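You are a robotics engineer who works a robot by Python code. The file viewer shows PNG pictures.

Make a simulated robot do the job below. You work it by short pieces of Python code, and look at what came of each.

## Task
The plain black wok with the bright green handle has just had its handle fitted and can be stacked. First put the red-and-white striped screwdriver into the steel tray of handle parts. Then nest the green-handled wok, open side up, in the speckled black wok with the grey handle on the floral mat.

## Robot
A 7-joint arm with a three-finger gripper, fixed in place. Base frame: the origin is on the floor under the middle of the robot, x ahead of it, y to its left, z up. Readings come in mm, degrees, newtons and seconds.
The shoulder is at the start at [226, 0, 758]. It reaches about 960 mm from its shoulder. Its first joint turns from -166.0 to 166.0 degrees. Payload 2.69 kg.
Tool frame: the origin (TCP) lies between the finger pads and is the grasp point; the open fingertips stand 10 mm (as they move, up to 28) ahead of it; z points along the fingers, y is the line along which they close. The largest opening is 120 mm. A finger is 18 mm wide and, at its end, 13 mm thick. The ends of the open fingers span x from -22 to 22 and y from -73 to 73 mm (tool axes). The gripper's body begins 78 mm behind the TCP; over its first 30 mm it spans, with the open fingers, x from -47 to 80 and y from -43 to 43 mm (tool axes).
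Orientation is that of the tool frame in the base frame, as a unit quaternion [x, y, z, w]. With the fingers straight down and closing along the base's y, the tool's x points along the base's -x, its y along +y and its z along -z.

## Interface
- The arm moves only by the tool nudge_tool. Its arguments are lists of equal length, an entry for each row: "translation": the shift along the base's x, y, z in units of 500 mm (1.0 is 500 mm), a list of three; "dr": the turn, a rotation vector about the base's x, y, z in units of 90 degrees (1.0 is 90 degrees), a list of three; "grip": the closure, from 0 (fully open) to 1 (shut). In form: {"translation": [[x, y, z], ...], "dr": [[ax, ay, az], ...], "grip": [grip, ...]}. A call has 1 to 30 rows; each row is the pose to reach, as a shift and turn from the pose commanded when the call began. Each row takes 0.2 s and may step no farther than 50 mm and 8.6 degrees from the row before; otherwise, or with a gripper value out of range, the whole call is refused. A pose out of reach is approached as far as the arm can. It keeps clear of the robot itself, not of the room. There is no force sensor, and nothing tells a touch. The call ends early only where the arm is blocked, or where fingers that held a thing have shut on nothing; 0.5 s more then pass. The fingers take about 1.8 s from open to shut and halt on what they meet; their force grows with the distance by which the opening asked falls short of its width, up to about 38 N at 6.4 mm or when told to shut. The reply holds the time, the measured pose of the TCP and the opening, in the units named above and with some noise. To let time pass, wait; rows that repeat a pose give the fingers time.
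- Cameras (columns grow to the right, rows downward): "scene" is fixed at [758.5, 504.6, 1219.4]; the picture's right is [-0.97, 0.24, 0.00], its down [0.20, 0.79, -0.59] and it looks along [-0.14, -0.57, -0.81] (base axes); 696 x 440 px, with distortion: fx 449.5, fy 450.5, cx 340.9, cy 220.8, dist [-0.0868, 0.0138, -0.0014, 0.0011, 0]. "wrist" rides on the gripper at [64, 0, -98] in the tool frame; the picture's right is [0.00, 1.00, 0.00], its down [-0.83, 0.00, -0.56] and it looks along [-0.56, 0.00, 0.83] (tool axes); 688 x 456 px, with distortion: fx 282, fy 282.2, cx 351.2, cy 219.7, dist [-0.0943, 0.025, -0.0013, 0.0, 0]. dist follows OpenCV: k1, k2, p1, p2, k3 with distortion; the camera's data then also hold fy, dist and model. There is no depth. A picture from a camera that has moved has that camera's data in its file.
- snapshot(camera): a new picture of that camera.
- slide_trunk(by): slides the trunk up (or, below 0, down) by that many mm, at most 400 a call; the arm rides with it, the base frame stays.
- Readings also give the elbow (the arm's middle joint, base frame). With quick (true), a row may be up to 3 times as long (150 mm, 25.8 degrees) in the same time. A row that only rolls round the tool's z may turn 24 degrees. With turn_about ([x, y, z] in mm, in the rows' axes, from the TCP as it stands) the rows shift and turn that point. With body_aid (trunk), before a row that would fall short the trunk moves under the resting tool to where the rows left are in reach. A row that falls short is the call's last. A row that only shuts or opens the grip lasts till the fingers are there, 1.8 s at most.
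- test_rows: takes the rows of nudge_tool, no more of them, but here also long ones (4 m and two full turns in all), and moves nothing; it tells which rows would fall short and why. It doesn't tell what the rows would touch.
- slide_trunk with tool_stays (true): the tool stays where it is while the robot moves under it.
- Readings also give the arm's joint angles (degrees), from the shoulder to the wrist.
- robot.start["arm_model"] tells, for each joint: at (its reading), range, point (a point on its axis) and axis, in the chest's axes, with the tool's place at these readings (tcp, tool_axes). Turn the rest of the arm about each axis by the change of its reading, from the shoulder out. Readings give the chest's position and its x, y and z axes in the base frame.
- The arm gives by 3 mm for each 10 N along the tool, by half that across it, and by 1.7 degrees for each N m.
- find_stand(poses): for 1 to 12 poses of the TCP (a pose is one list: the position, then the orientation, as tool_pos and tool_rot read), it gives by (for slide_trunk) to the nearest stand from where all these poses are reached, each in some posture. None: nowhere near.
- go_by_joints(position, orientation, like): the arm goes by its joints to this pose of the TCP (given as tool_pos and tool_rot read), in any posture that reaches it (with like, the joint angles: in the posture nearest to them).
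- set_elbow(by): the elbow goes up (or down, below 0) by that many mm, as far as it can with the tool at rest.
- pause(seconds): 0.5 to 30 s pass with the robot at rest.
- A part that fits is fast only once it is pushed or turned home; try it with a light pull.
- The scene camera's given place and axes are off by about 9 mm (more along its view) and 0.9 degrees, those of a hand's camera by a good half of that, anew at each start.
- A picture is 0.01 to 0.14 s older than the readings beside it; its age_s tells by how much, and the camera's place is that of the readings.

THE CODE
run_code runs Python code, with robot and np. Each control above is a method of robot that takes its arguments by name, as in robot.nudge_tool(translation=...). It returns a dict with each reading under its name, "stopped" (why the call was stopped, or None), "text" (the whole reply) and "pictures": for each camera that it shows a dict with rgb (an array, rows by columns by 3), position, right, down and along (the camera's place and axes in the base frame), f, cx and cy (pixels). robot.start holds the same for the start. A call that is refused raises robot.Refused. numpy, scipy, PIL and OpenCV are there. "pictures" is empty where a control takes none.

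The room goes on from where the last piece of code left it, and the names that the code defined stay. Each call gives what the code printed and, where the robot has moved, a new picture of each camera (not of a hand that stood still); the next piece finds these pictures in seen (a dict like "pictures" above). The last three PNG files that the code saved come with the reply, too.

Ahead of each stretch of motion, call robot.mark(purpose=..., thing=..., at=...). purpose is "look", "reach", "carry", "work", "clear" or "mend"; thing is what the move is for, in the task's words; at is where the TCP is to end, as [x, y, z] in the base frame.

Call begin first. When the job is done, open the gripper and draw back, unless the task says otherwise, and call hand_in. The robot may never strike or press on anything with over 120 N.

Request:
begin()

```text
The code runs in /workdir/runs/start0.
clock: 0.0
tool_pos: [408.0, -385.8, 585.7]
tool_rot: [0.001, 1.0, 0.0, 0.001]
opening: 119.9
joint angles: [10.4, 74.1, 69.6, 118.0, -84.7, -115.2, -124.4]
elbow: [565.8, -96.2, 670.5]
trunk travel left (down, up): [-335.0, 278.0]
chest position: [125.7, -1.0, 758.5]
chest axes: [[1.0, -0.0002, 0.0], [0.0002, 1.0, 0.0], [0.0, 0.0, 1.0]]
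at 0 s; pictures: scene, wrist
```

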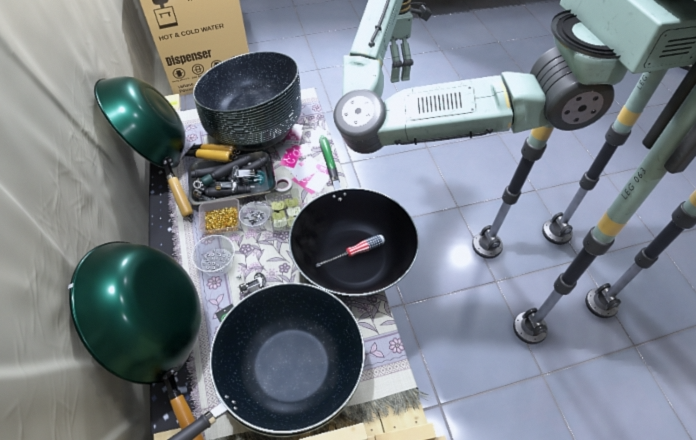

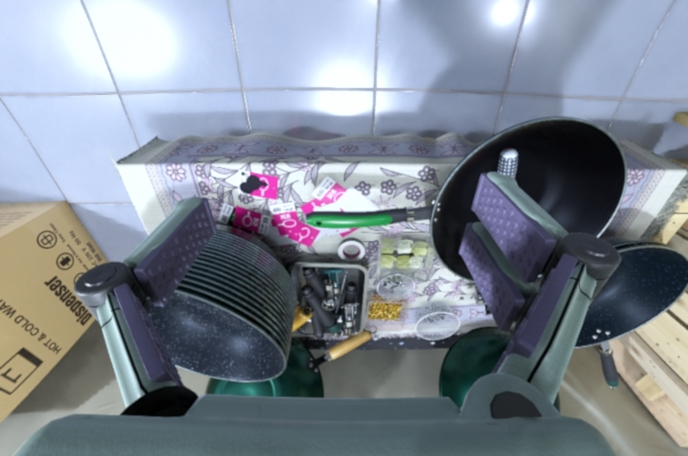

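```python
import cv2, json
from PIL import Image
s=robot.start
print(s.keys())
for k,v in s.items():
    if k!='pictures': print(k,v)
for c,p in s['pictures'].items():
    print(c,{k:v for k,v in p.items() if k!='rgb'})
P0=s['pictures']
def crop(p,box,sc,name):
    im=Image.fromarray(p['rgb']).crop(box)
    im=im.resize((im.width*sc,im.height*sc),Image.BICUBIC); im.save(name)
crop(P0['scene'],(140,110,440,310),4,'a.png')
crop(P0['scene'],(140,250,460,440),4,'b.png')
crop(P0['wrist'],(260,100,688,400),3,'c.png')
```

```text
dict_keys(['stopped', 'text', 'clock', 'tool_pos', 'tool_rot', 'opening', 'joint angles', 'elbow', 'trunk travel left (down, up)', 'chest position', 'chest axes', 'pictures', 'arm_model'])
stopped None
text clock: 0.0
tool_pos: [408.0, -385.8, 585.7]
tool_rot: [0.001, 1.0, 0.0, 0.001]
opening: 119.9
joint angles: [10.4, 74.1, 69.6, 118.0, -84.7, -115.2, -124.4]
elbow: [565.8, -96.2, 670.5]
trunk travel left (down, up): [-335.0, 278.0]
chest position: [125.7, -1.0, 758.5]
chest axes: [[1.0, -0.0002, 0.0], [0.0002, 1.0, 0.0], [0.0, 0.0, 1.0]]
clock 0.0
tool_pos [408.0, -385.8, 585.7]
tool_rot [0.001, 1.0, 0.0, 0.001]
opening 119.9
joint angles [10.4, 74.1, 69.6, 118.0, -84.7, -115.2, -124.4]
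elbow [565.8, -96.2, 670.5]
trunk travel left (down, up) [-335.0, 278.0]
chest position [125.7, -1.0, 758.5]
chest axes [[1.0, -0.0002, 0.0], [0.0002, 1.0, 0.0], [0.0, 0.0, 1.0]]
arm_model {'at': [10.44, 74.14, 69.58, 118.03, -84.73, -115.16, -124.42], 'range': [[-164.0, 164.0], [-66.0, 124.0], [-147.0, 147.0], [2.0, 147.0], [-164.0, 164.0], [-115.0, 115.0], [-172.0, 172.0]], 'point': [[100.0, 0.0, 100.0], [100.0, 0.0, 0.0], [202.2, -18.8, -29.5], [437.9, -95.9, -86.5], [407.1, -202.9, -40.6], [281.9, -385.7, 63.4], [281.9, -385.7, -6.6]], 'axis': [[0.0, 0.0, -1.0], [-0.1811, -0.9835, 0.0], [0.946, -0.1742, -0.2733], [-0.3151, -0.2967, -0.9015], [-0.5117, -0.7469, 0.4246], [-0.8249, 0.5653, 0.0004], [0.0, 0.0007, -1.0]], 'slides': [False, False, False, False, False, False, False], 'tcp': [281.9, -385.6, -172.0], 'tool_axes': [[-1.0, 0.0001, 0.0], [0.0001, 1.0, 0.0007], [0.0, 0.0007, -1.0]]}
scene {'position': array([ 758.5,  504.6, 1219.4]), 'right': array([-0.9704,  0.2414,  0.    ]), 'down': array([ 0.1957,  0.7865, -0.5857]), 'along': array([-0.1414, -0.5684, -0.8105]), 'f': 449.5, 'cx': 340.9, 'cy': 220.8, 'fy': 450.5, 'dist': array([-0.0868,  0.0138, -0.0014,  0.0011,  0.    ]), 'model': 'radial', 'age_s': 0.127}
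wrist {'position': array([ 342.1, -387.7,  683.9]), 'right': array([-0.0044,  1.    ,  0.002 ]), 'down': array([0.8303, 0.0025, 0.5574]), 'along': array([ 0.5574,  0.0041, -0.8303]), 'f': 282.0, 'cx': 351.2, 'cy': 219.7, 'fy': 282.2, 'dist': array([-0.0943,  0.025 , -0.0013,  0.    ,  0.    ]), 'model': 'radial', 'age_s': 0.044}
at 0 s; pictures: a.png, b.png, c.png
```

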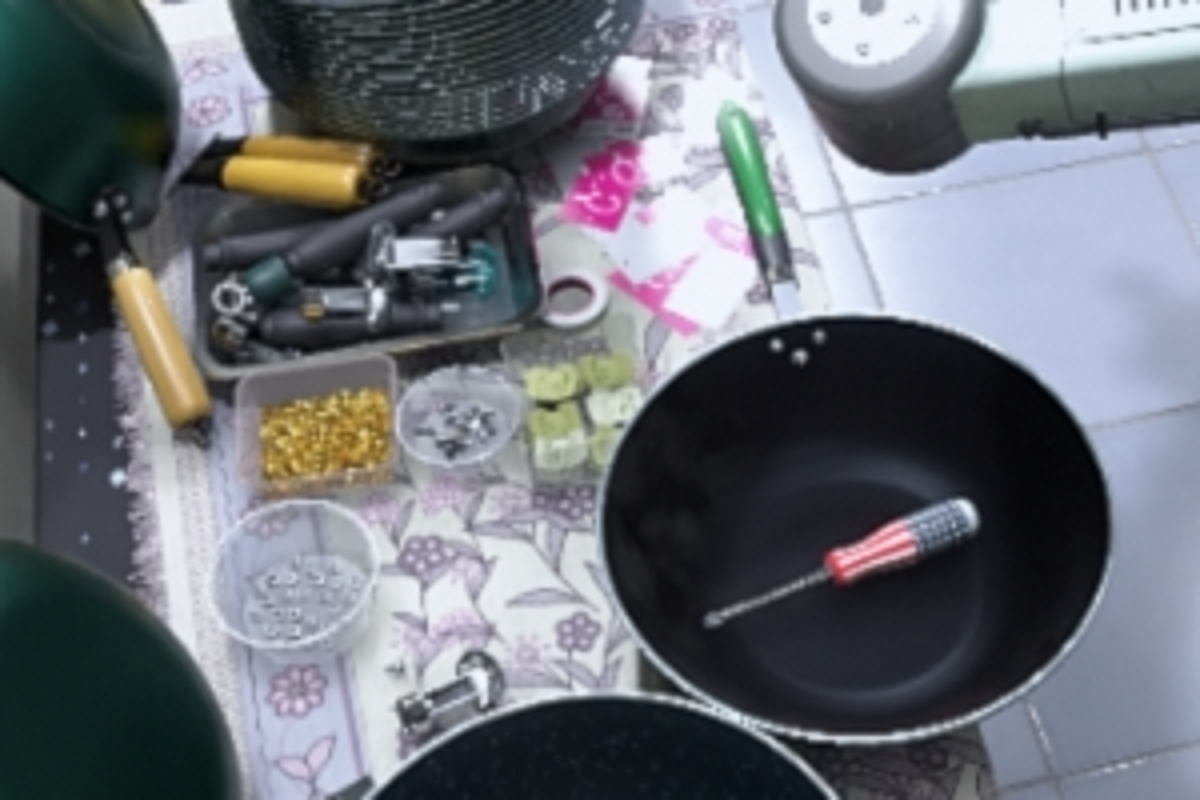

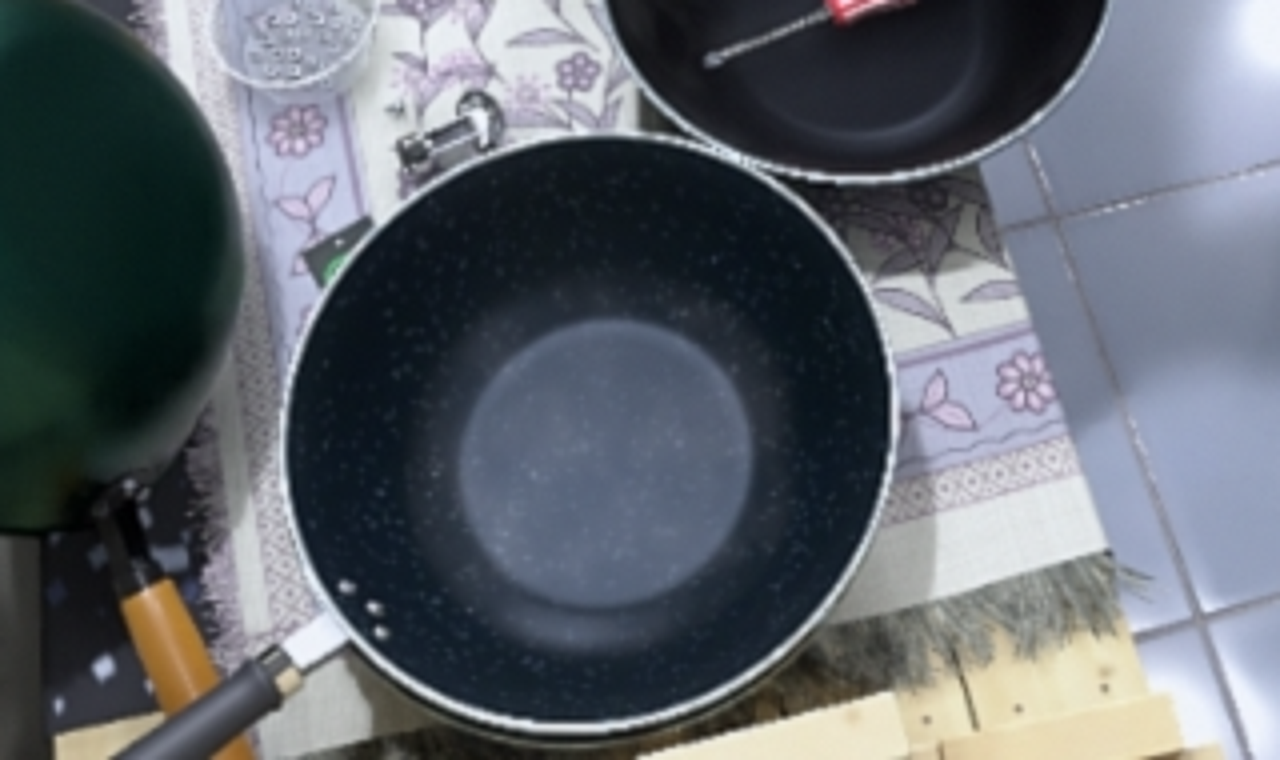

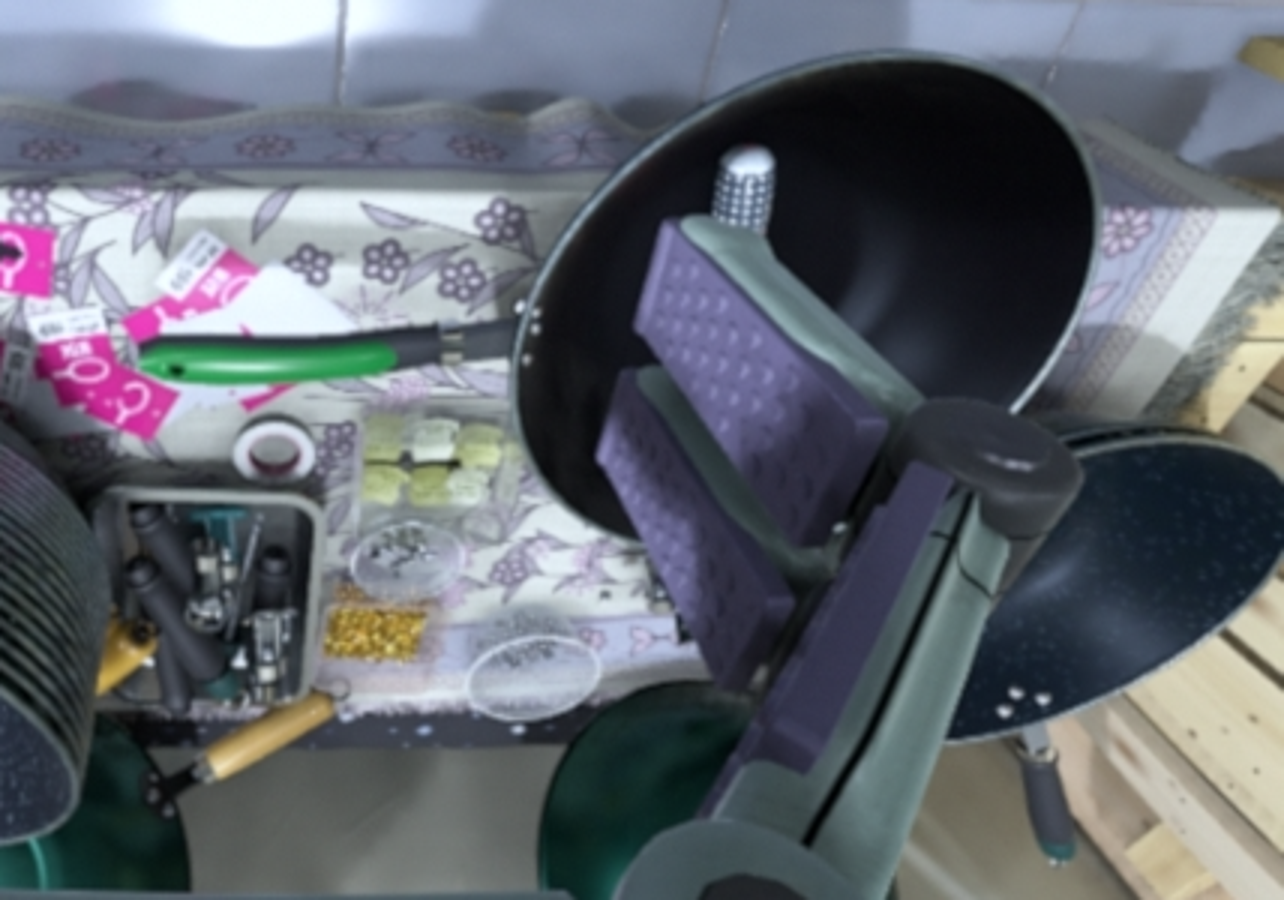

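```python
from scipy.spatial.transform import Rotation as Rot
from scipy.optimize import least_squares
def K(p): return np.array([[p['f'],0,p['cx']],[0,p['fy'],p['cy']],[0,0,1.]])
def RC(p):
    M=np.array([p['right'],p['down'],p['along']]).T
    u,_,vt=np.linalg.svd(M); return u@vt
def ray(p,uv):
    n=cv2.undistortPointsIter(np.array([[uv]],float),K(p),np.array(p['dist']),None,None,(3,50,1e-9))[0,0]
    d=RC(p)@np.array([n[0],n[1],1.]); return np.array(p['position'],float),d/np.linalg.norm(d)
def proj(p,X):
    X=np.atleast_2d(np.array(X,float)); Xc=(X-p['position'])@RC(p)
    return cv2.projectPoints(Xc,np.zeros(3),np.zeros(3),K(p),np.array(p['dist']))[0][:,0]
def onz(p,uv,z):
    o,d=ray(p,uv); return o+d*(z-o[2])/d[2]
def tri(*obs):
    A=np.zeros((3,3));b=np.zeros(3);rs=[ray(p,uv) for p,uv in obs]
    for o,d in rs:
        M=np.eye(3)-np.outer(d,d);A+=M;b+=M@o
    X=np.linalg.solve(A,b)
    return X.round(1),[round(float(np.linalg.norm(np.cross(X-o,d))),1) for o,d in rs]
S0,W0=P0['scene'],P0['wrist']
a=lambda x,y:(140+x/4-.375,110+y/4-.375)
b=lambda x,y:(140+x/4-.375,250+y/4-.375)
c=lambda x,y:(260+x/3-.33,100+y/3-.33)
F={'handle tip':(a(727,102),c(139,357)),
'green end':(a(770,235),c(396,357)),
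'collar':(a(783,281),c(452,343)),
'rivet mid':(a(799,356),c(536,327)),
'rivet l':(a(777,345),c(527,358)),
'sd butt':(a(972,512),c(749,155)),
'tape':(a(574,296),c(273,450)),
'gold':(a(325,432),c(372,632)),
'cup':(a(296,573),c(534,677)),
'smallcup':(a(459,415),c(408,560)),
'rivet g1':(b(346,586),c(1004,711)),
'rivet g2':(b(375,607),c(1016,693)),
'rivet g3':(b(381,632),c(1043,699)),
'wood end':(a(190,415),c(330,703)),
'wood top':(a(128,270),c(212,765)),
'flower':(b(1024,380),c(1125,228)),
'flower2':(a(424,557),c(511,568)),
'teal':(a(485,268),c(218,517)),
}
for k,(u,v) in F.items(): print(k,*tri((S0,u),(W0,v)))
```

```text
handle tip [ 584.6 -452.9  309.6] [7.4, 7.4]
green end [ 584.9 -317.4  308.7] [7.1, 7.1]
collar [ 583.9 -285.3  296.2] [7.2, 7.2]
rivet mid [ 585.5 -233.7  277. ] [7.0, 7.0]
rivet l [ 599.5 -238.9  287.2] [7.3, 7.3]
sd butt [ 498.3 -112.   231.1] [6.8, 6.8]
tape [ 721.8 -379.8  217.7] [10.4, 10.4]
gold [ 911.6 -295.7  225.2] [11.9, 11.9]
cup [ 935.3 -162.4  255.7] [10.9, 10.9]
smallcup [ 817.3 -277.5  234.5] [9.6, 9.6]
rivet g1 [931.7 220.4 308.4] [9.2, 9.2]
rivet g2 [920.3 231.4 299.8] [9.3, 9.3]
rivet g3 [917.2 246.9 308.5] [9.0, 9.0]
wood end [1001.1 -327.5  233.1] [11.6, 11.6]
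wood top [1027.1 -431.4  278.2] [10.7, 10.7]
flower [549.3 171.7 214. ] [4.2, 4.2]
flower2 [ 857.6 -185.3  207.5] [9.2, 9.2]
teal [ 781.5 -419.9  223.1] [11.2, 11.2]
at 0 s; pictures: none, as the robot has not moved
```

```python
def snap(cam,n=6):
    ps=[robot.snapshot(camera=cam) for i in range(n)]
    pp=[q['pictures'][cam] for q in ps]
    p=dict(pp[-1]); p['rgb']=np.mean([q['rgb'].astype(float) for q in pp],0).round().astype(np.uint8)
    for k in ['position','right','down','along']: p[k]=np.mean([q[k] for q in pp],0)
    return p,ps[-1]
S0,r=snap('scene'); print(r['text']); W0,r=snap('wrist'); print(r['text']); print({k:v for k,v in W0.items() if k!='rgb'})
crop(S0,(0,0,696,440),2,'a.png')
crop(W0,(0,0,688,456),2,'b.png')
crop(S0,(330,0,470,110),8,'c.png')
```

```text
taken
taken
{'position': array([ 342.1, -387.7,  683.9]), 'right': array([-0.0044,  1.    ,  0.002 ]), 'down': array([0.8303, 0.0025, 0.5574]), 'along': array([ 0.5574,  0.0041, -0.8303]), 'f': 282.0, 'cx': 351.2, 'cy': 219.7, 'fy': 282.2, 'dist': array([-0.0943,  0.025 , -0.0013,  0.    ,  0.    ]), 'model': 'radial', 'age_s': 0.044}
at 0 s; pictures: a.png, b.png, c.png
```

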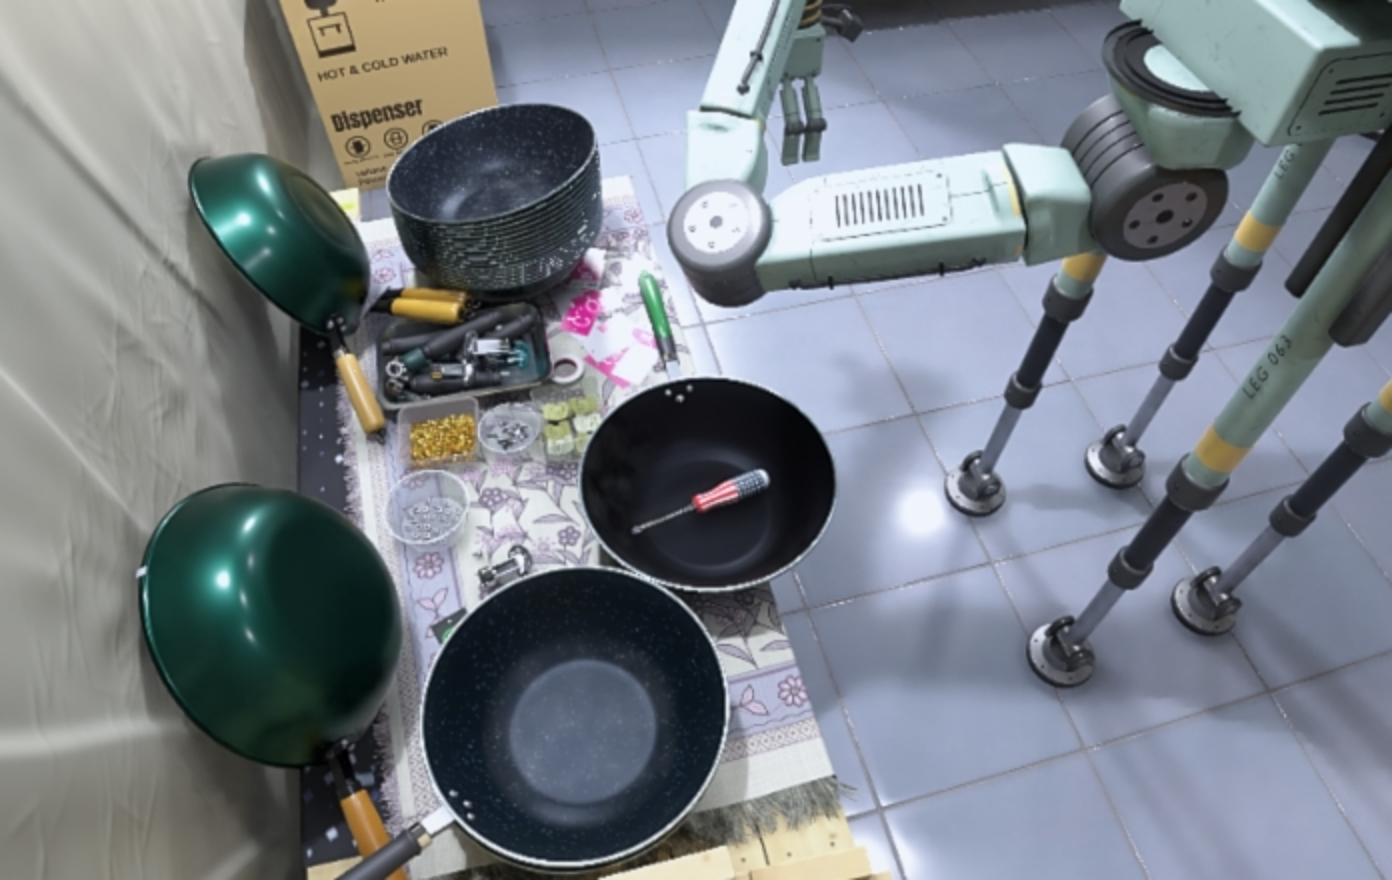

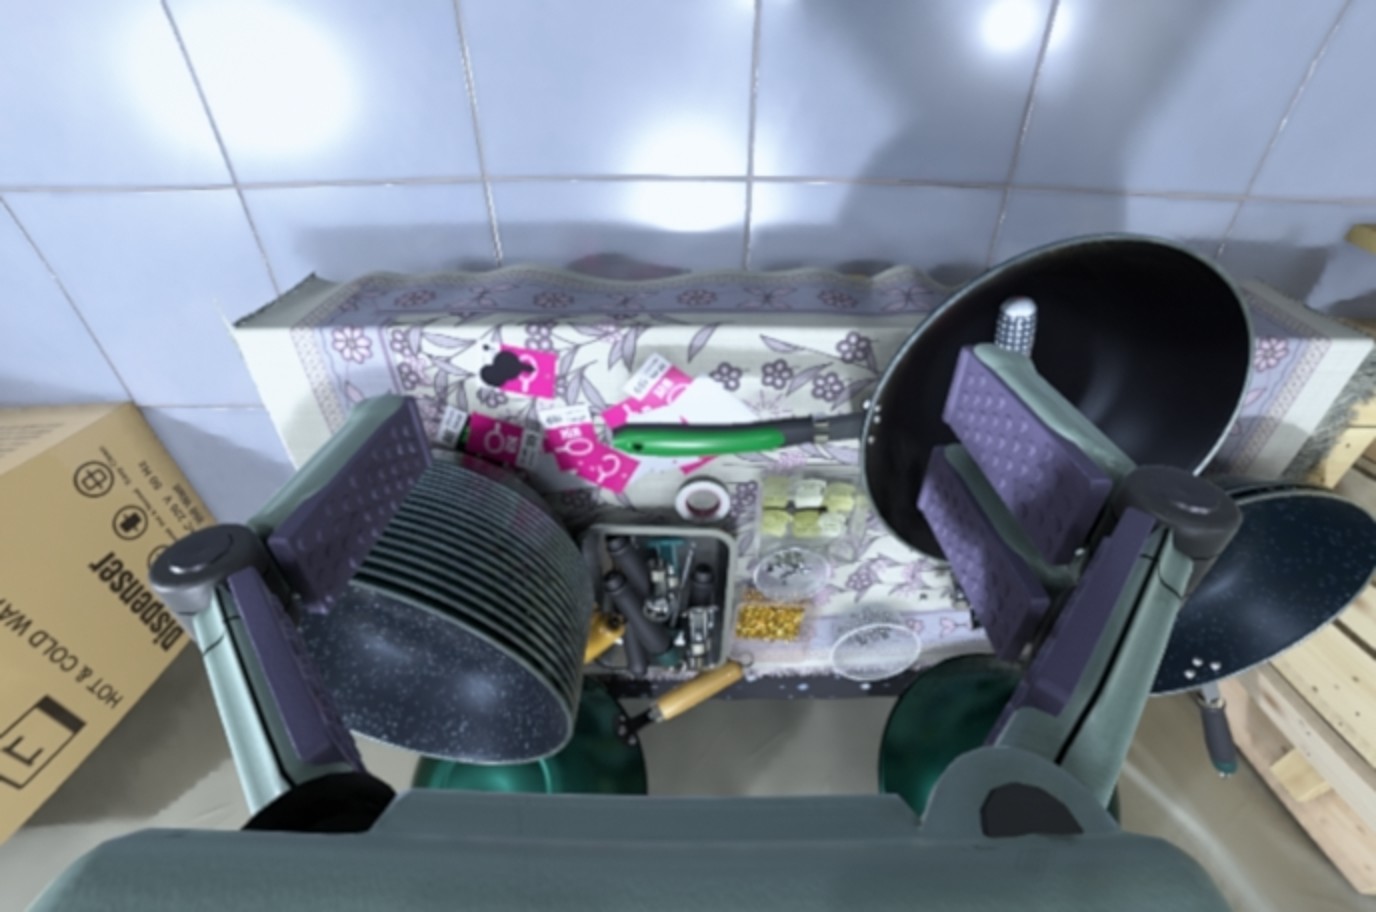

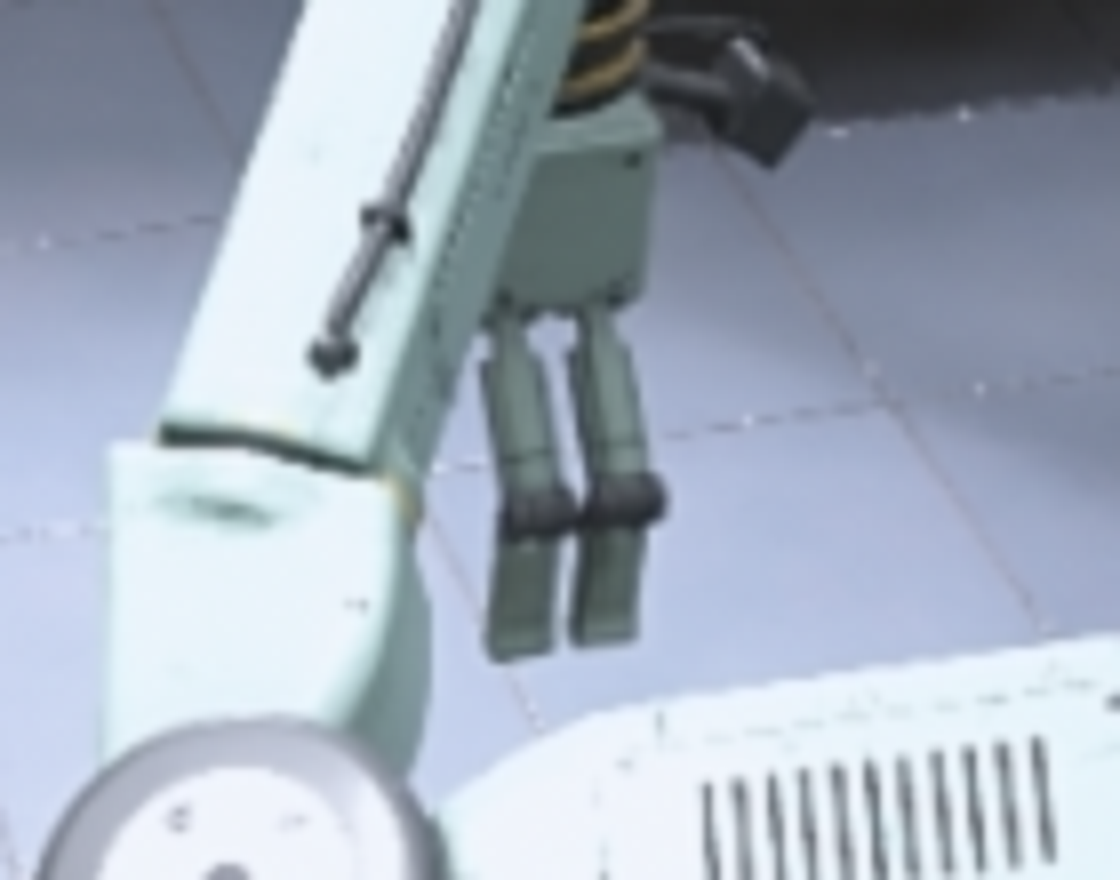

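```python
from PIL import ImageDraw
def show(p,box,sc,name,pts=(),lines=(),grid=False,gain=1.0):
    rgb=p['rgb']
    if gain!=1.0: rgb=(255*(rgb/255.)**(1/gain)).astype(np.uint8)
    im=Image.fromarray(rgb).crop(box)
    im=im.resize((im.width*sc,im.height*sc),Image.BICUBIC); d=ImageDraw.Draw(im)
    T=lambda uv:((uv[0]+.5-box[0])*sc,(uv[1]+.5-box[1])*sc)
    if len(pts):
        for uv in proj(p,pts):
            x,y=T(uv); d.ellipse((x-3,y-3,x+3,y+3),outline=(255,0,0))
    for L in lines:
        d.line([T(uv) for uv in proj(p,L)],fill=(255,255,0),width=1)
    im.save(name)
def mk(box,sc): return lambda x,y:(box[0]+x/sc-.5,box[1]+y/sc-.5)
tp=np.array([407.8,-386.2,586.1]); tR=Rot.from_quat([0,1,0,0]).as_matrix()
tips=np.array([[x,y,10] for x in(-22,-4,4,22) for y in (60,73)]+[[x,-y,10] for x in(-9,9) for y in (60,73)])
show(S0,(330,0,470,110),8,'a.png',pts=np.vstack([tips,[[64,0,-98],[0,0,-78]]])@tR.T+tp)
show(W0,(120,150,620,350),3,'b.png',pts=tips@tR.T+tp)
print(robot.find_stand(poses=[[540,-105,242,0,1,0,0],[850,-410,290,0,1,0,0],[585,-320,310,.707,.707,0,0],[585,-320,310,-.707,.707,0,0]]))
```

```text
{'stopped': None, 'text': 'by: None', 'by': None, 'pictures': {}}
at 0 s; pictures: scene, wrist, a.png, b.png
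```

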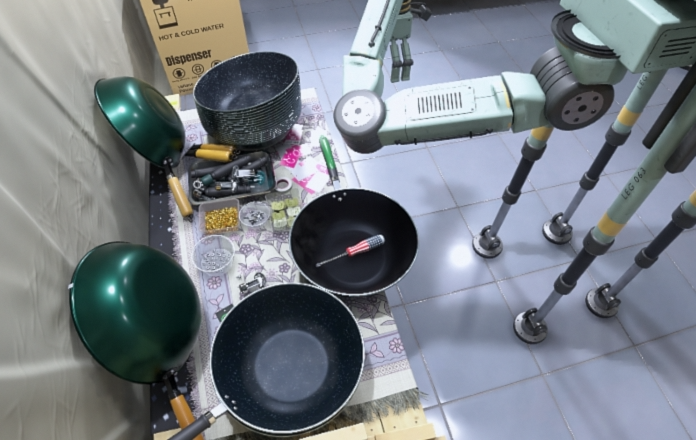

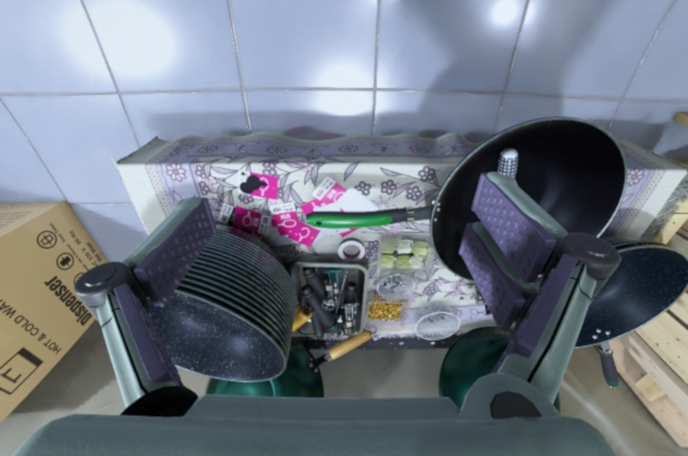

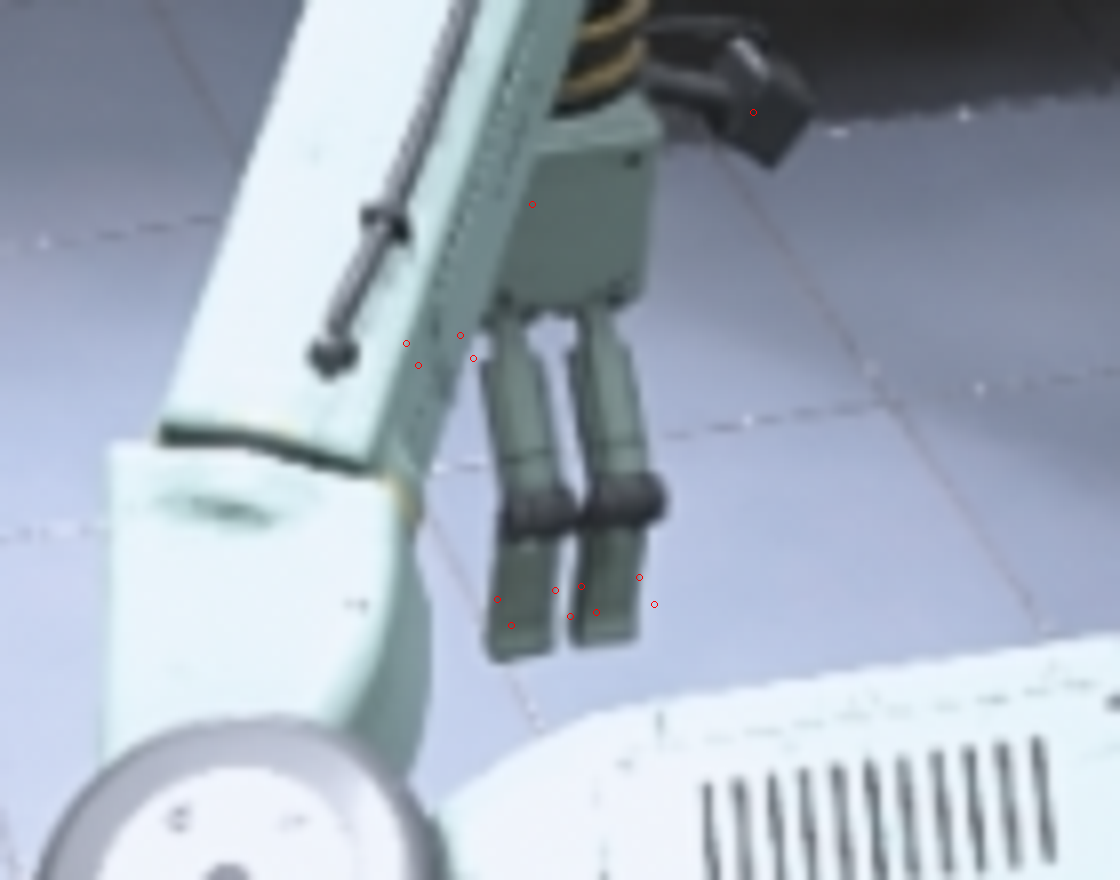

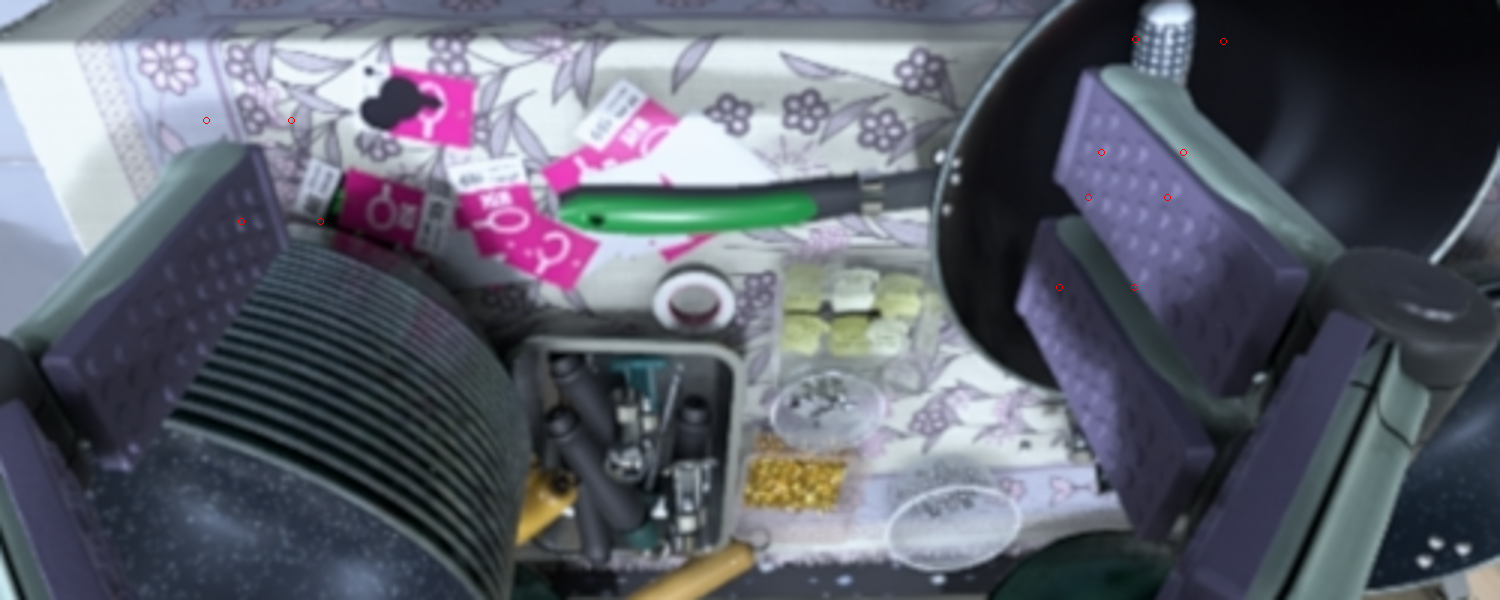

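```python
AM=robot.start['arm_model']
q0=np.array(AM['at']); rng=np.array(AM['range']); JP=np.array(AM['point']); JA=np.array(AM['axis']); JA/=np.linalg.norm(JA,axis=1)[:,None]
def fk(q,chest=(125.7,-1,758.5)):
    R=np.eye(3);t=np.zeros(3);pts=[]
    for i in range(7):
        pts.append(R@JP[i]+t)
        Ri=Rot.from_rotvec(JA[i]*np.radians(q[i]-q0[i])).as_matrix()
        t=t+R@(JP[i]-Ri@JP[i]);R=R@Ri
    return R@np.array(AM['tcp'])+t+chest,R@np.array(AM['tool_axes']).T,np.array(pts)+chest
def ik(pos,Rm,qi,cz=758.5,w=0.002):
    def f(q):
        p,R,_=fk(q,(125.7,-1,cz))
        return np.r_[p-pos,200*Rot.from_matrix(R@Rm.T).as_rotvec(),w*(q-qi)]
    r=least_squares(f,np.clip(qi,rng[:,0]+.01,rng[:,1]-.01),bounds=(rng[:,0],rng[:,1]))
    return r.x,np.linalg.norm(r.fun[:6])
DOWN=Rot.from_quat([0,1,0,0])
def ori(yaw,tilt=(0,0,0)): return Rot.from_rotvec(np.radians(tilt))*Rot.from_euler('z',yaw,degrees=True)*DOWN
print(fk(q0)[2].round())
for pos,yaw in [([540,-105,242],0),([850,-410,290],0),([800,-410,290],0),([585,-320,310],90),([585,-320,310],-90),([800,-100,330],90),([800,-100,330],-90),([650,-50,330],45),([650,-50,330],-135)]:
    print(pos,yaw,robot.find_stand(poses=[pos+list(ori(yaw).as_quat())])['by'])
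```

```text
[[ 226.   -1.  858.]
 [ 226.   -1.  758.]
 [ 328.  -20.  729.]
 [ 564.  -97.  672.]
 [ 533. -204.  718.]
 [ 408. -387.  822.]
 [ 408. -387.  752.]]
[540, -105, 242] 0 0.0
[850, -410, 290] 0 None
[800, -410, 290] 0 None
[585, -320, 310] 90 0.0
[585, -320, 310] -90 0.0
[800, -100, 330] 90 -200.0
[800, -100, 330] -90 -200.0
[650, -50, 330] 45 0.0
[650, -50, 330] -135 0.0
at 0 s; pictures: scene, wrist
```

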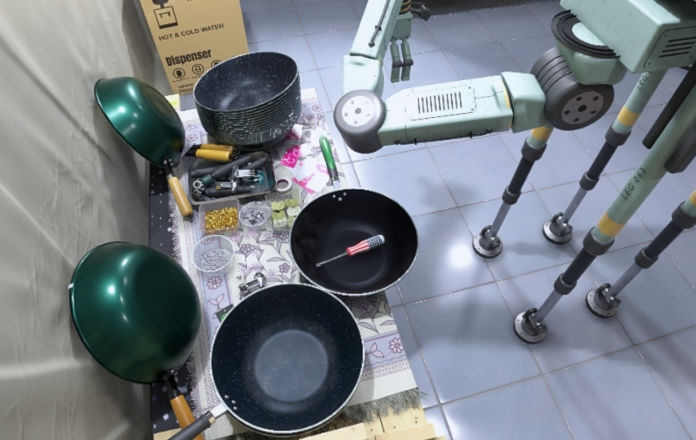

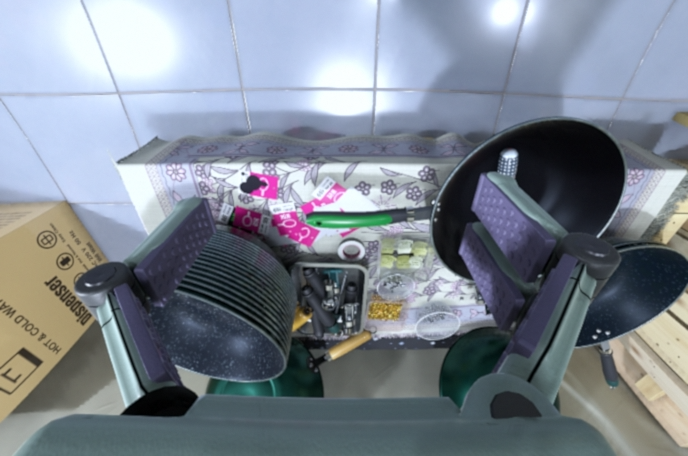

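```python
h=mk((0,0),2)
wt=[h(237,185),h(486,179),h(750,178),h(1007,185),h(1247,199),h(133,404),h(1,192)]
st=[h(1085,748),h(880,807),h(807,608),h(996,562),h(1270,692),h(1103,383),h(1272,341),h(928,424)  ,h(703,323),h(870,285),h(881,100),h(1053,243)]
for u in wt: print('w',onz(W0,u,0).round())
for u in st: print('s',onz(S0,u,0).round())
show(S0,(340,240,696,440),4,'a.png')
show(S0,(240,0,596,250),4,'b.png')
```

```text
w [ 441. -937.    0.]
w [ 443. -634.    0.]
w [ 444. -333.    0.]
w [444. -34.   0.]
w [448. 273.   0.]
w [  739. -1246.     0.]
w [  445. -1234.     0.]
s [135. 285.   0.]
s [437. 284.   0.]
s [440. -13.   0.]
s [132. -13.   0.]
s [-170.  286.    0.]
s [-216. -296.    0.]
s [-594. -310.    0.]
s [ 130. -287.    0.]
s [ 444. -606.    0.]
s [ 106. -626.    0.]
s [ -147. -1202.     0.]
s [-305. -653.    0.]
at 0 s; pictures: a.png, b.png
```

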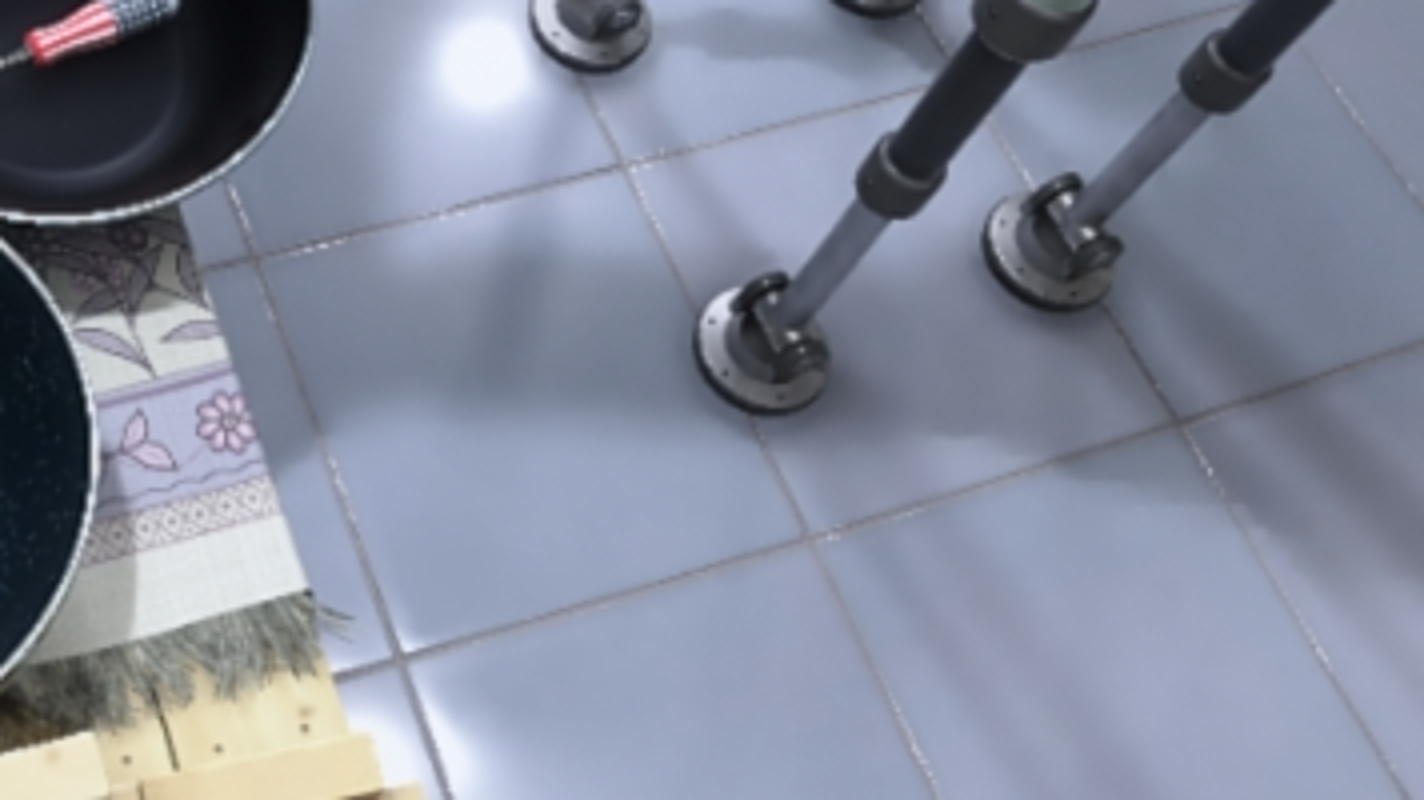

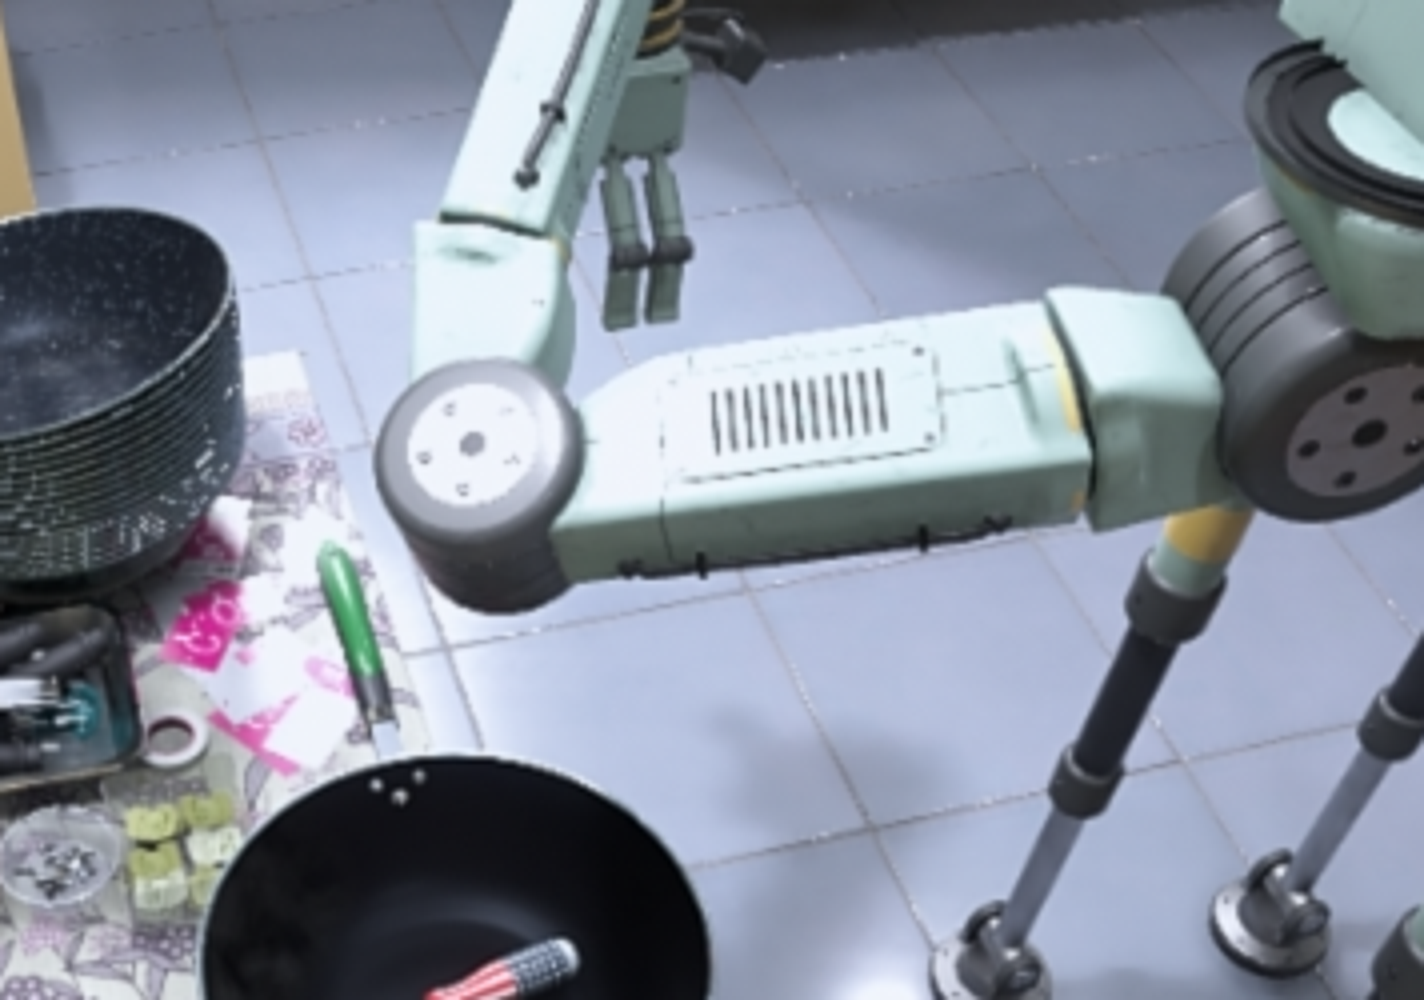

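```python
A=mk((340,240),4);B=mk((240,0),4)
VIEWS={'S0':(S0,'s'),'W0':(W0,'w')}
TILES=[('S0',A(400,657),0,1),('S0',A(810,537),-1,1),('S0',A(1180,424),-2,1),('S0',A(255,260),0,0),('S0',A(625,165),-1,0),
('S0',B(448,647),0,-2),('S0',B(750,587),-1,-2),('S0',B(872,828),-1,-1),('S0',B(1182,760),-2,-1),('S0',B(311,279),0,-4),('S0',B(260,139),0,-5),('S0',B(804,203),-2,-4),('S0',B(1035,168),-3,-4)]
TILES+=[('W0',wt[i],0,i-3) for i in range(5)]
G=mk((330,0),8);H=mk((120,150),3)
tw=lambda v:np.array(v)@tR.T+tp
KNOWN=[('S0',G(492,661),tw([-22,73,10]),.8),('S0',G(637,640),tw([22,73,10]),.8),
('W0',H(1086,70),tw([22,60,10]),2),('W0',H(1055,175),tw([4,60,10]),2),('W0',H(1042,221),tw([-4,60,10]),2),('W0',H(1015,305),tw([-22,60,10]),2),
('W0',H(261,146),tw([9,-60,10]),2),('W0',H(291,243),tw([-9,-60,10]),2)]
OBS={k:[('S0',u),('W0',v)] for k,(u,v) in F.items()}
def corr(p,kind,x=None):
    x=CAL if x is None else x
    d=x[:6] if kind=='s' else x[6:12]
    R=RC(p); q=dict(p); q['position']=np.array(p['position'])+R@d[:3]
    R2=R@Rot.from_rotvec(np.radians(d[3:])).as_matrix()
    q['right'],q['down'],q['along']=R2.T
    return q
def BA(verbose=True):
    global CAL,PTS
    names=list(OBS)
    X0=[tri(*[(VIEWS[v][0],u) for v,u in OBS[n]])[0] for n in names]
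    wv=[v for v in VIEWS if VIEWS[v][1]=='w']
    x0=np.r_[np.zeros(12),440,-20,0,300,np.ravel(X0)]
    def f(x):
        C={v:corr(p,k,x) for v,(p,k) in VIEWS.items()}
        r=[x[:12]/np.array([6,6,9,.6,.6,.6,3.5,3.5,5,.35,.35,.35])]
        R2=Rot.from_euler('z',x[14],degrees=True)
        for v,u,i,j in TILES: r.append((proj(C[v],R2.apply([i*x[15],j*x[15],0])+[x[12],x[13],0])[0]-u)/.5)
        for v,u,X,s in KNOWN: r.append((proj(C[v],X)[0]-u)/s)
        for n,X in zip(names,x[16:].reshape(-1,3)):
            for v,u in OBS[n]: r.append((proj(C[v],X)[0]-u)/.8)
        return np.concatenate(r)
    res=least_squares(f,x0,loss='soft_l1',f_scale=1.5,x_scale='jac')
    CAL=res.x[:12]; PTS=dict(zip(names,res.x[16:].reshape(-1,3)))
    sd=np.sqrt(np.diag(np.linalg.inv(res.jac.T@res.jac)))
    print('cal',res.x[:16].round(2),'\nsd',sd[:16].round(2),'rms',np.sqrt(np.mean(res.fun**2)))
    if verbose:
        for i,n in enumerate(names): print(n,PTS[n].round(1),sd[16+3*i:19+3*i].round(1))
    return res
np.set_printoptions(suppress=True,linewidth=160)
res=BA(); print(res.fun.round(1))
```

```text
cal [  4.79   0.87  -3.67   0.67  -0.31   0.81   6.47  -3.34  -2.6    0.09  -0.11  -0.04 440.77 -26.19  -0.34 302.03] 
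sd [3.88 2.16 3.7  0.08 0.16 0.21 0.63 0.61 0.82 0.2  0.18 0.2  2.43 2.1  0.24 0.58] rms 0.5350047225052048
handle tip [ 577.  -449.8  324.8] [2.3 1.7 2.9]
green end [ 578.1 -317.8  321.9] [2.  1.5 2.4]
collar [ 577.5 -286.5  309.1] [2.  1.6 2.4]
rivet mid [ 579.5 -235.9  289.3] [2.  1.8 2.4]
rivet l [ 593.3 -241.   299.3] [2.1 1.8 2.3]
sd butt [ 494.9 -116.2  242.2] [2.1 2.  2.4]
tape [ 714.6 -380.5  232.1] [2.7 2.2 3.1]
gold [ 904.2 -298.4  237.3] [3.1 2.9 3. ]
cup [ 928.5 -166.2  265.8] [2.9 3.  2.8]
smallcup [ 810.  -279.8  246.5] [2.7 2.5 2.7]
rivet g1 [927.3 214.6 313.2] [3.2 3.4 2.7]
rivet g2 [916.  225.5 304.5] [3.3 3.4 2.7]
rivet g3 [913. 241. 313.] [3.3 3.4 2.6]
wood end [ 993.3 -330.1  245.1] [3.2 3.2 3.1]
wood top [1019.1 -432.9  290.4] [3.5 3.3 3.3]
flower [545.9 165.9 220.8] [2.9 2.7 2.2]
flower2 [ 850.8 -189.   218.6] [2.9 2.8 2.8]
teal [ 773.9 -420.3  237.3] [2.9 2.4 3.1]
[ 0.8  0.1 -0.4  1.1 -0.5  1.3  1.8 -1.  -0.5  0.3 -0.3 -0.1  0.4  0.7  0.5  0.4 -0.6 -0.7  0.  -1.7 -0.2 -0.  -0.5 -0.  -0.2  1.3  0.6 -0.1  0.3  0.6 -0.
 -0.9  0.   0.2  0.7 -1.  -0.6  0.3  0.6  0.1 -1.1 -0.7 -0.1 -0.1  2.   1.7 -1.  -0.4  0.6  0.7  0.1  0.3 -0.3 -0.4 -0.   0.3  0.1 -0.1  0.5  0.5 -0.2 -0.1
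 -0.1  0.   0.4  0.4 -0.2  0.2  0.1  0.  -0.   0.  -0.1 -0.1  0.  -0.1 -0.1 -0.   0.  -0.1 -0.2 -0.1  0.1 -0.1 -0.9 -0.2  0.3 -0.4 -0.4 -0.3  0.2 -0.3 -0.4
 -0.4  0.3 -0.4 -0.2 -0.2  0.2 -0.2  0.1  0.1 -0.1  0.1 -0.2 -0.1  0.2 -0.3 -0.3 -0.1  0.2 -0.3 -0.2 -0.1  0.2 -0.2  0.1  0.1 -0.   0.1  0.4  0.7 -0.4  0.6
  1.4  0.1 -0.4  0.7  0.3  0.2 -0.2  0.2 -0.3 -0.3  0.2 -0.3]
at 0 s; pictures: none, as the robot has not moved
```

```python
Sc=corr(S0,'s');Wc=corr(W0,'w')
def circ(x,n=120):
    t=np.linspace(0,2*np.pi,n); R=Rot.from_rotvec(np.radians([x[4],x[5],0])) if len(x)>4 else Rot.identity()
    return R.apply(np.c_[np.cos(t),np.sin(t),0*t]*x[3])+x[:3]
def fitc(obs,x0):
    rs=[ray(p,u) for p,us in obs for u in us]
    def f(x):
        n=Rot.from_rotvec(np.radians([x[4],x[5],0])).apply([0,0,1]) if len(x)>4 else np.array([0,0,1.])
        return [np.linalg.norm(o+d*((x[:3]-o)@n)/(d@n)-x[:3])-x[3] for o,d in rs]
    r=least_squares(f,x0); return r.x,np.std(r.fun)
gS=[a(601,520),a(640,415),a(740,338),a(850,314),a(980,340),a(1075,420),a(1112,530),a(1070,652),a(970,724),a(860,741),a(740,718),a(640,635)]
gW=[c(513,380),c(545,272),c(650,142),c(780,72),c(890,52),c(1030,88),c(1097,220),c(1070,330),c(1020,405),c(540,475),c(610,535)]
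G1,e=fitc([(Sc,gS),(Wc,gW)],[580,-100,310,145]);print(G1,e)
print(fitc([(Sc,gS),(Wc,gW)],[580,-100,310,145,0,0]))
tS=[b(283,450),b(330,290),b(450,175),b(620,134),b(770,175),b(865,285),b(896,410),b(850,580),b(730,690),b(580,727),b(430,690),b(320,585)]
tW=[c(1100,445),c(1190,437),c(1260,460),c(1250,598),c(1150,675),c(1050,718),c(960,741)]
T1,e=fitc([(Sc,tS),(Wc,tW)],[800,130,330,150]);print(T1,e)
print(fitc([(Sc,tS),(Wc,tW)],[800,130,330,150,0,0]))
for z in (222,228,235): print('tip',onz(Sc,a(710,620),z),'neck',onz(Sc,a(832,570),z+5),'butt',onz(Sc,a(975,514),z+15))
for u in [a(200,215),a(515,160),a(545,318),a(200,380)]: print('tray S',onz(Sc,u,265).round(),onz(Sc,u,275).round())
for u in [c(100,490),c(322,497),c(308,697),c(130,700)]: print('tray W',onz(Wc,u,265).round(),onz(Wc,u,275).round())
show(Sc,(140,110,460,440),4,'a.png',lines=[circ(G1),circ(T1)])
show(Sc,(170,130,310,240),9,'b.png',gain=1.3)
show(Wc,(270,240,400,370),8,'c.png',gain=1.3)
```

```text
[579.18956366 -92.55237866 308.85041509 158.14283816] 1.315275032457117
(array([578.94293675, -92.33941902, 309.06557616, 158.04717185,  -0.03354311,  -0.88439212]), np.float64(1.139076354400042))
[790.83959221 155.83481618 324.58303737 158.58469492] 1.3655780102905457
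(array([790.30105184, 156.62904206, 325.25731343, 158.06510732,  -0.62529862,  -0.37927014]), np.float64(1.1454604267813038))
tip [676.72590352 -91.23870281 222.        ] neck [ 591.41613558 -104.8470788   227.        ] butt [ 490.25422108 -116.60172936  237.        ]
tip [677.19287076 -87.63959585 228.        ] neck [ 592.39995192 -101.14781141  233.        ] butt [ 491.86432795 -112.7932887   243.        ]
tip [677.73766586 -83.44063773 235.        ] neck [593.54773764 -96.83199945 240.        ] butt [ 493.74278597 -108.35010794  250.        ]
tray S [ 972. -503.  265.] [ 970. -492.  275.]
tray S [ 735. -496.  265.] [ 735. -486.  275.]
tray S [ 738. -335.  265.] [ 739. -326.  275.]
tray S [ 980. -343.  265.] [ 978. -334.  275.]
tray W [ 723. -497.  265.] [ 714. -494.  275.]
tray W [ 729. -348.  265.] [ 719. -349.  275.]
tray W [ 955. -351.  265.] [ 940. -352.  275.]
tray W [ 961. -500.  265.] [ 946. -497.  275.]
at 0 s; pictures: a.png, b.png, c.png
```

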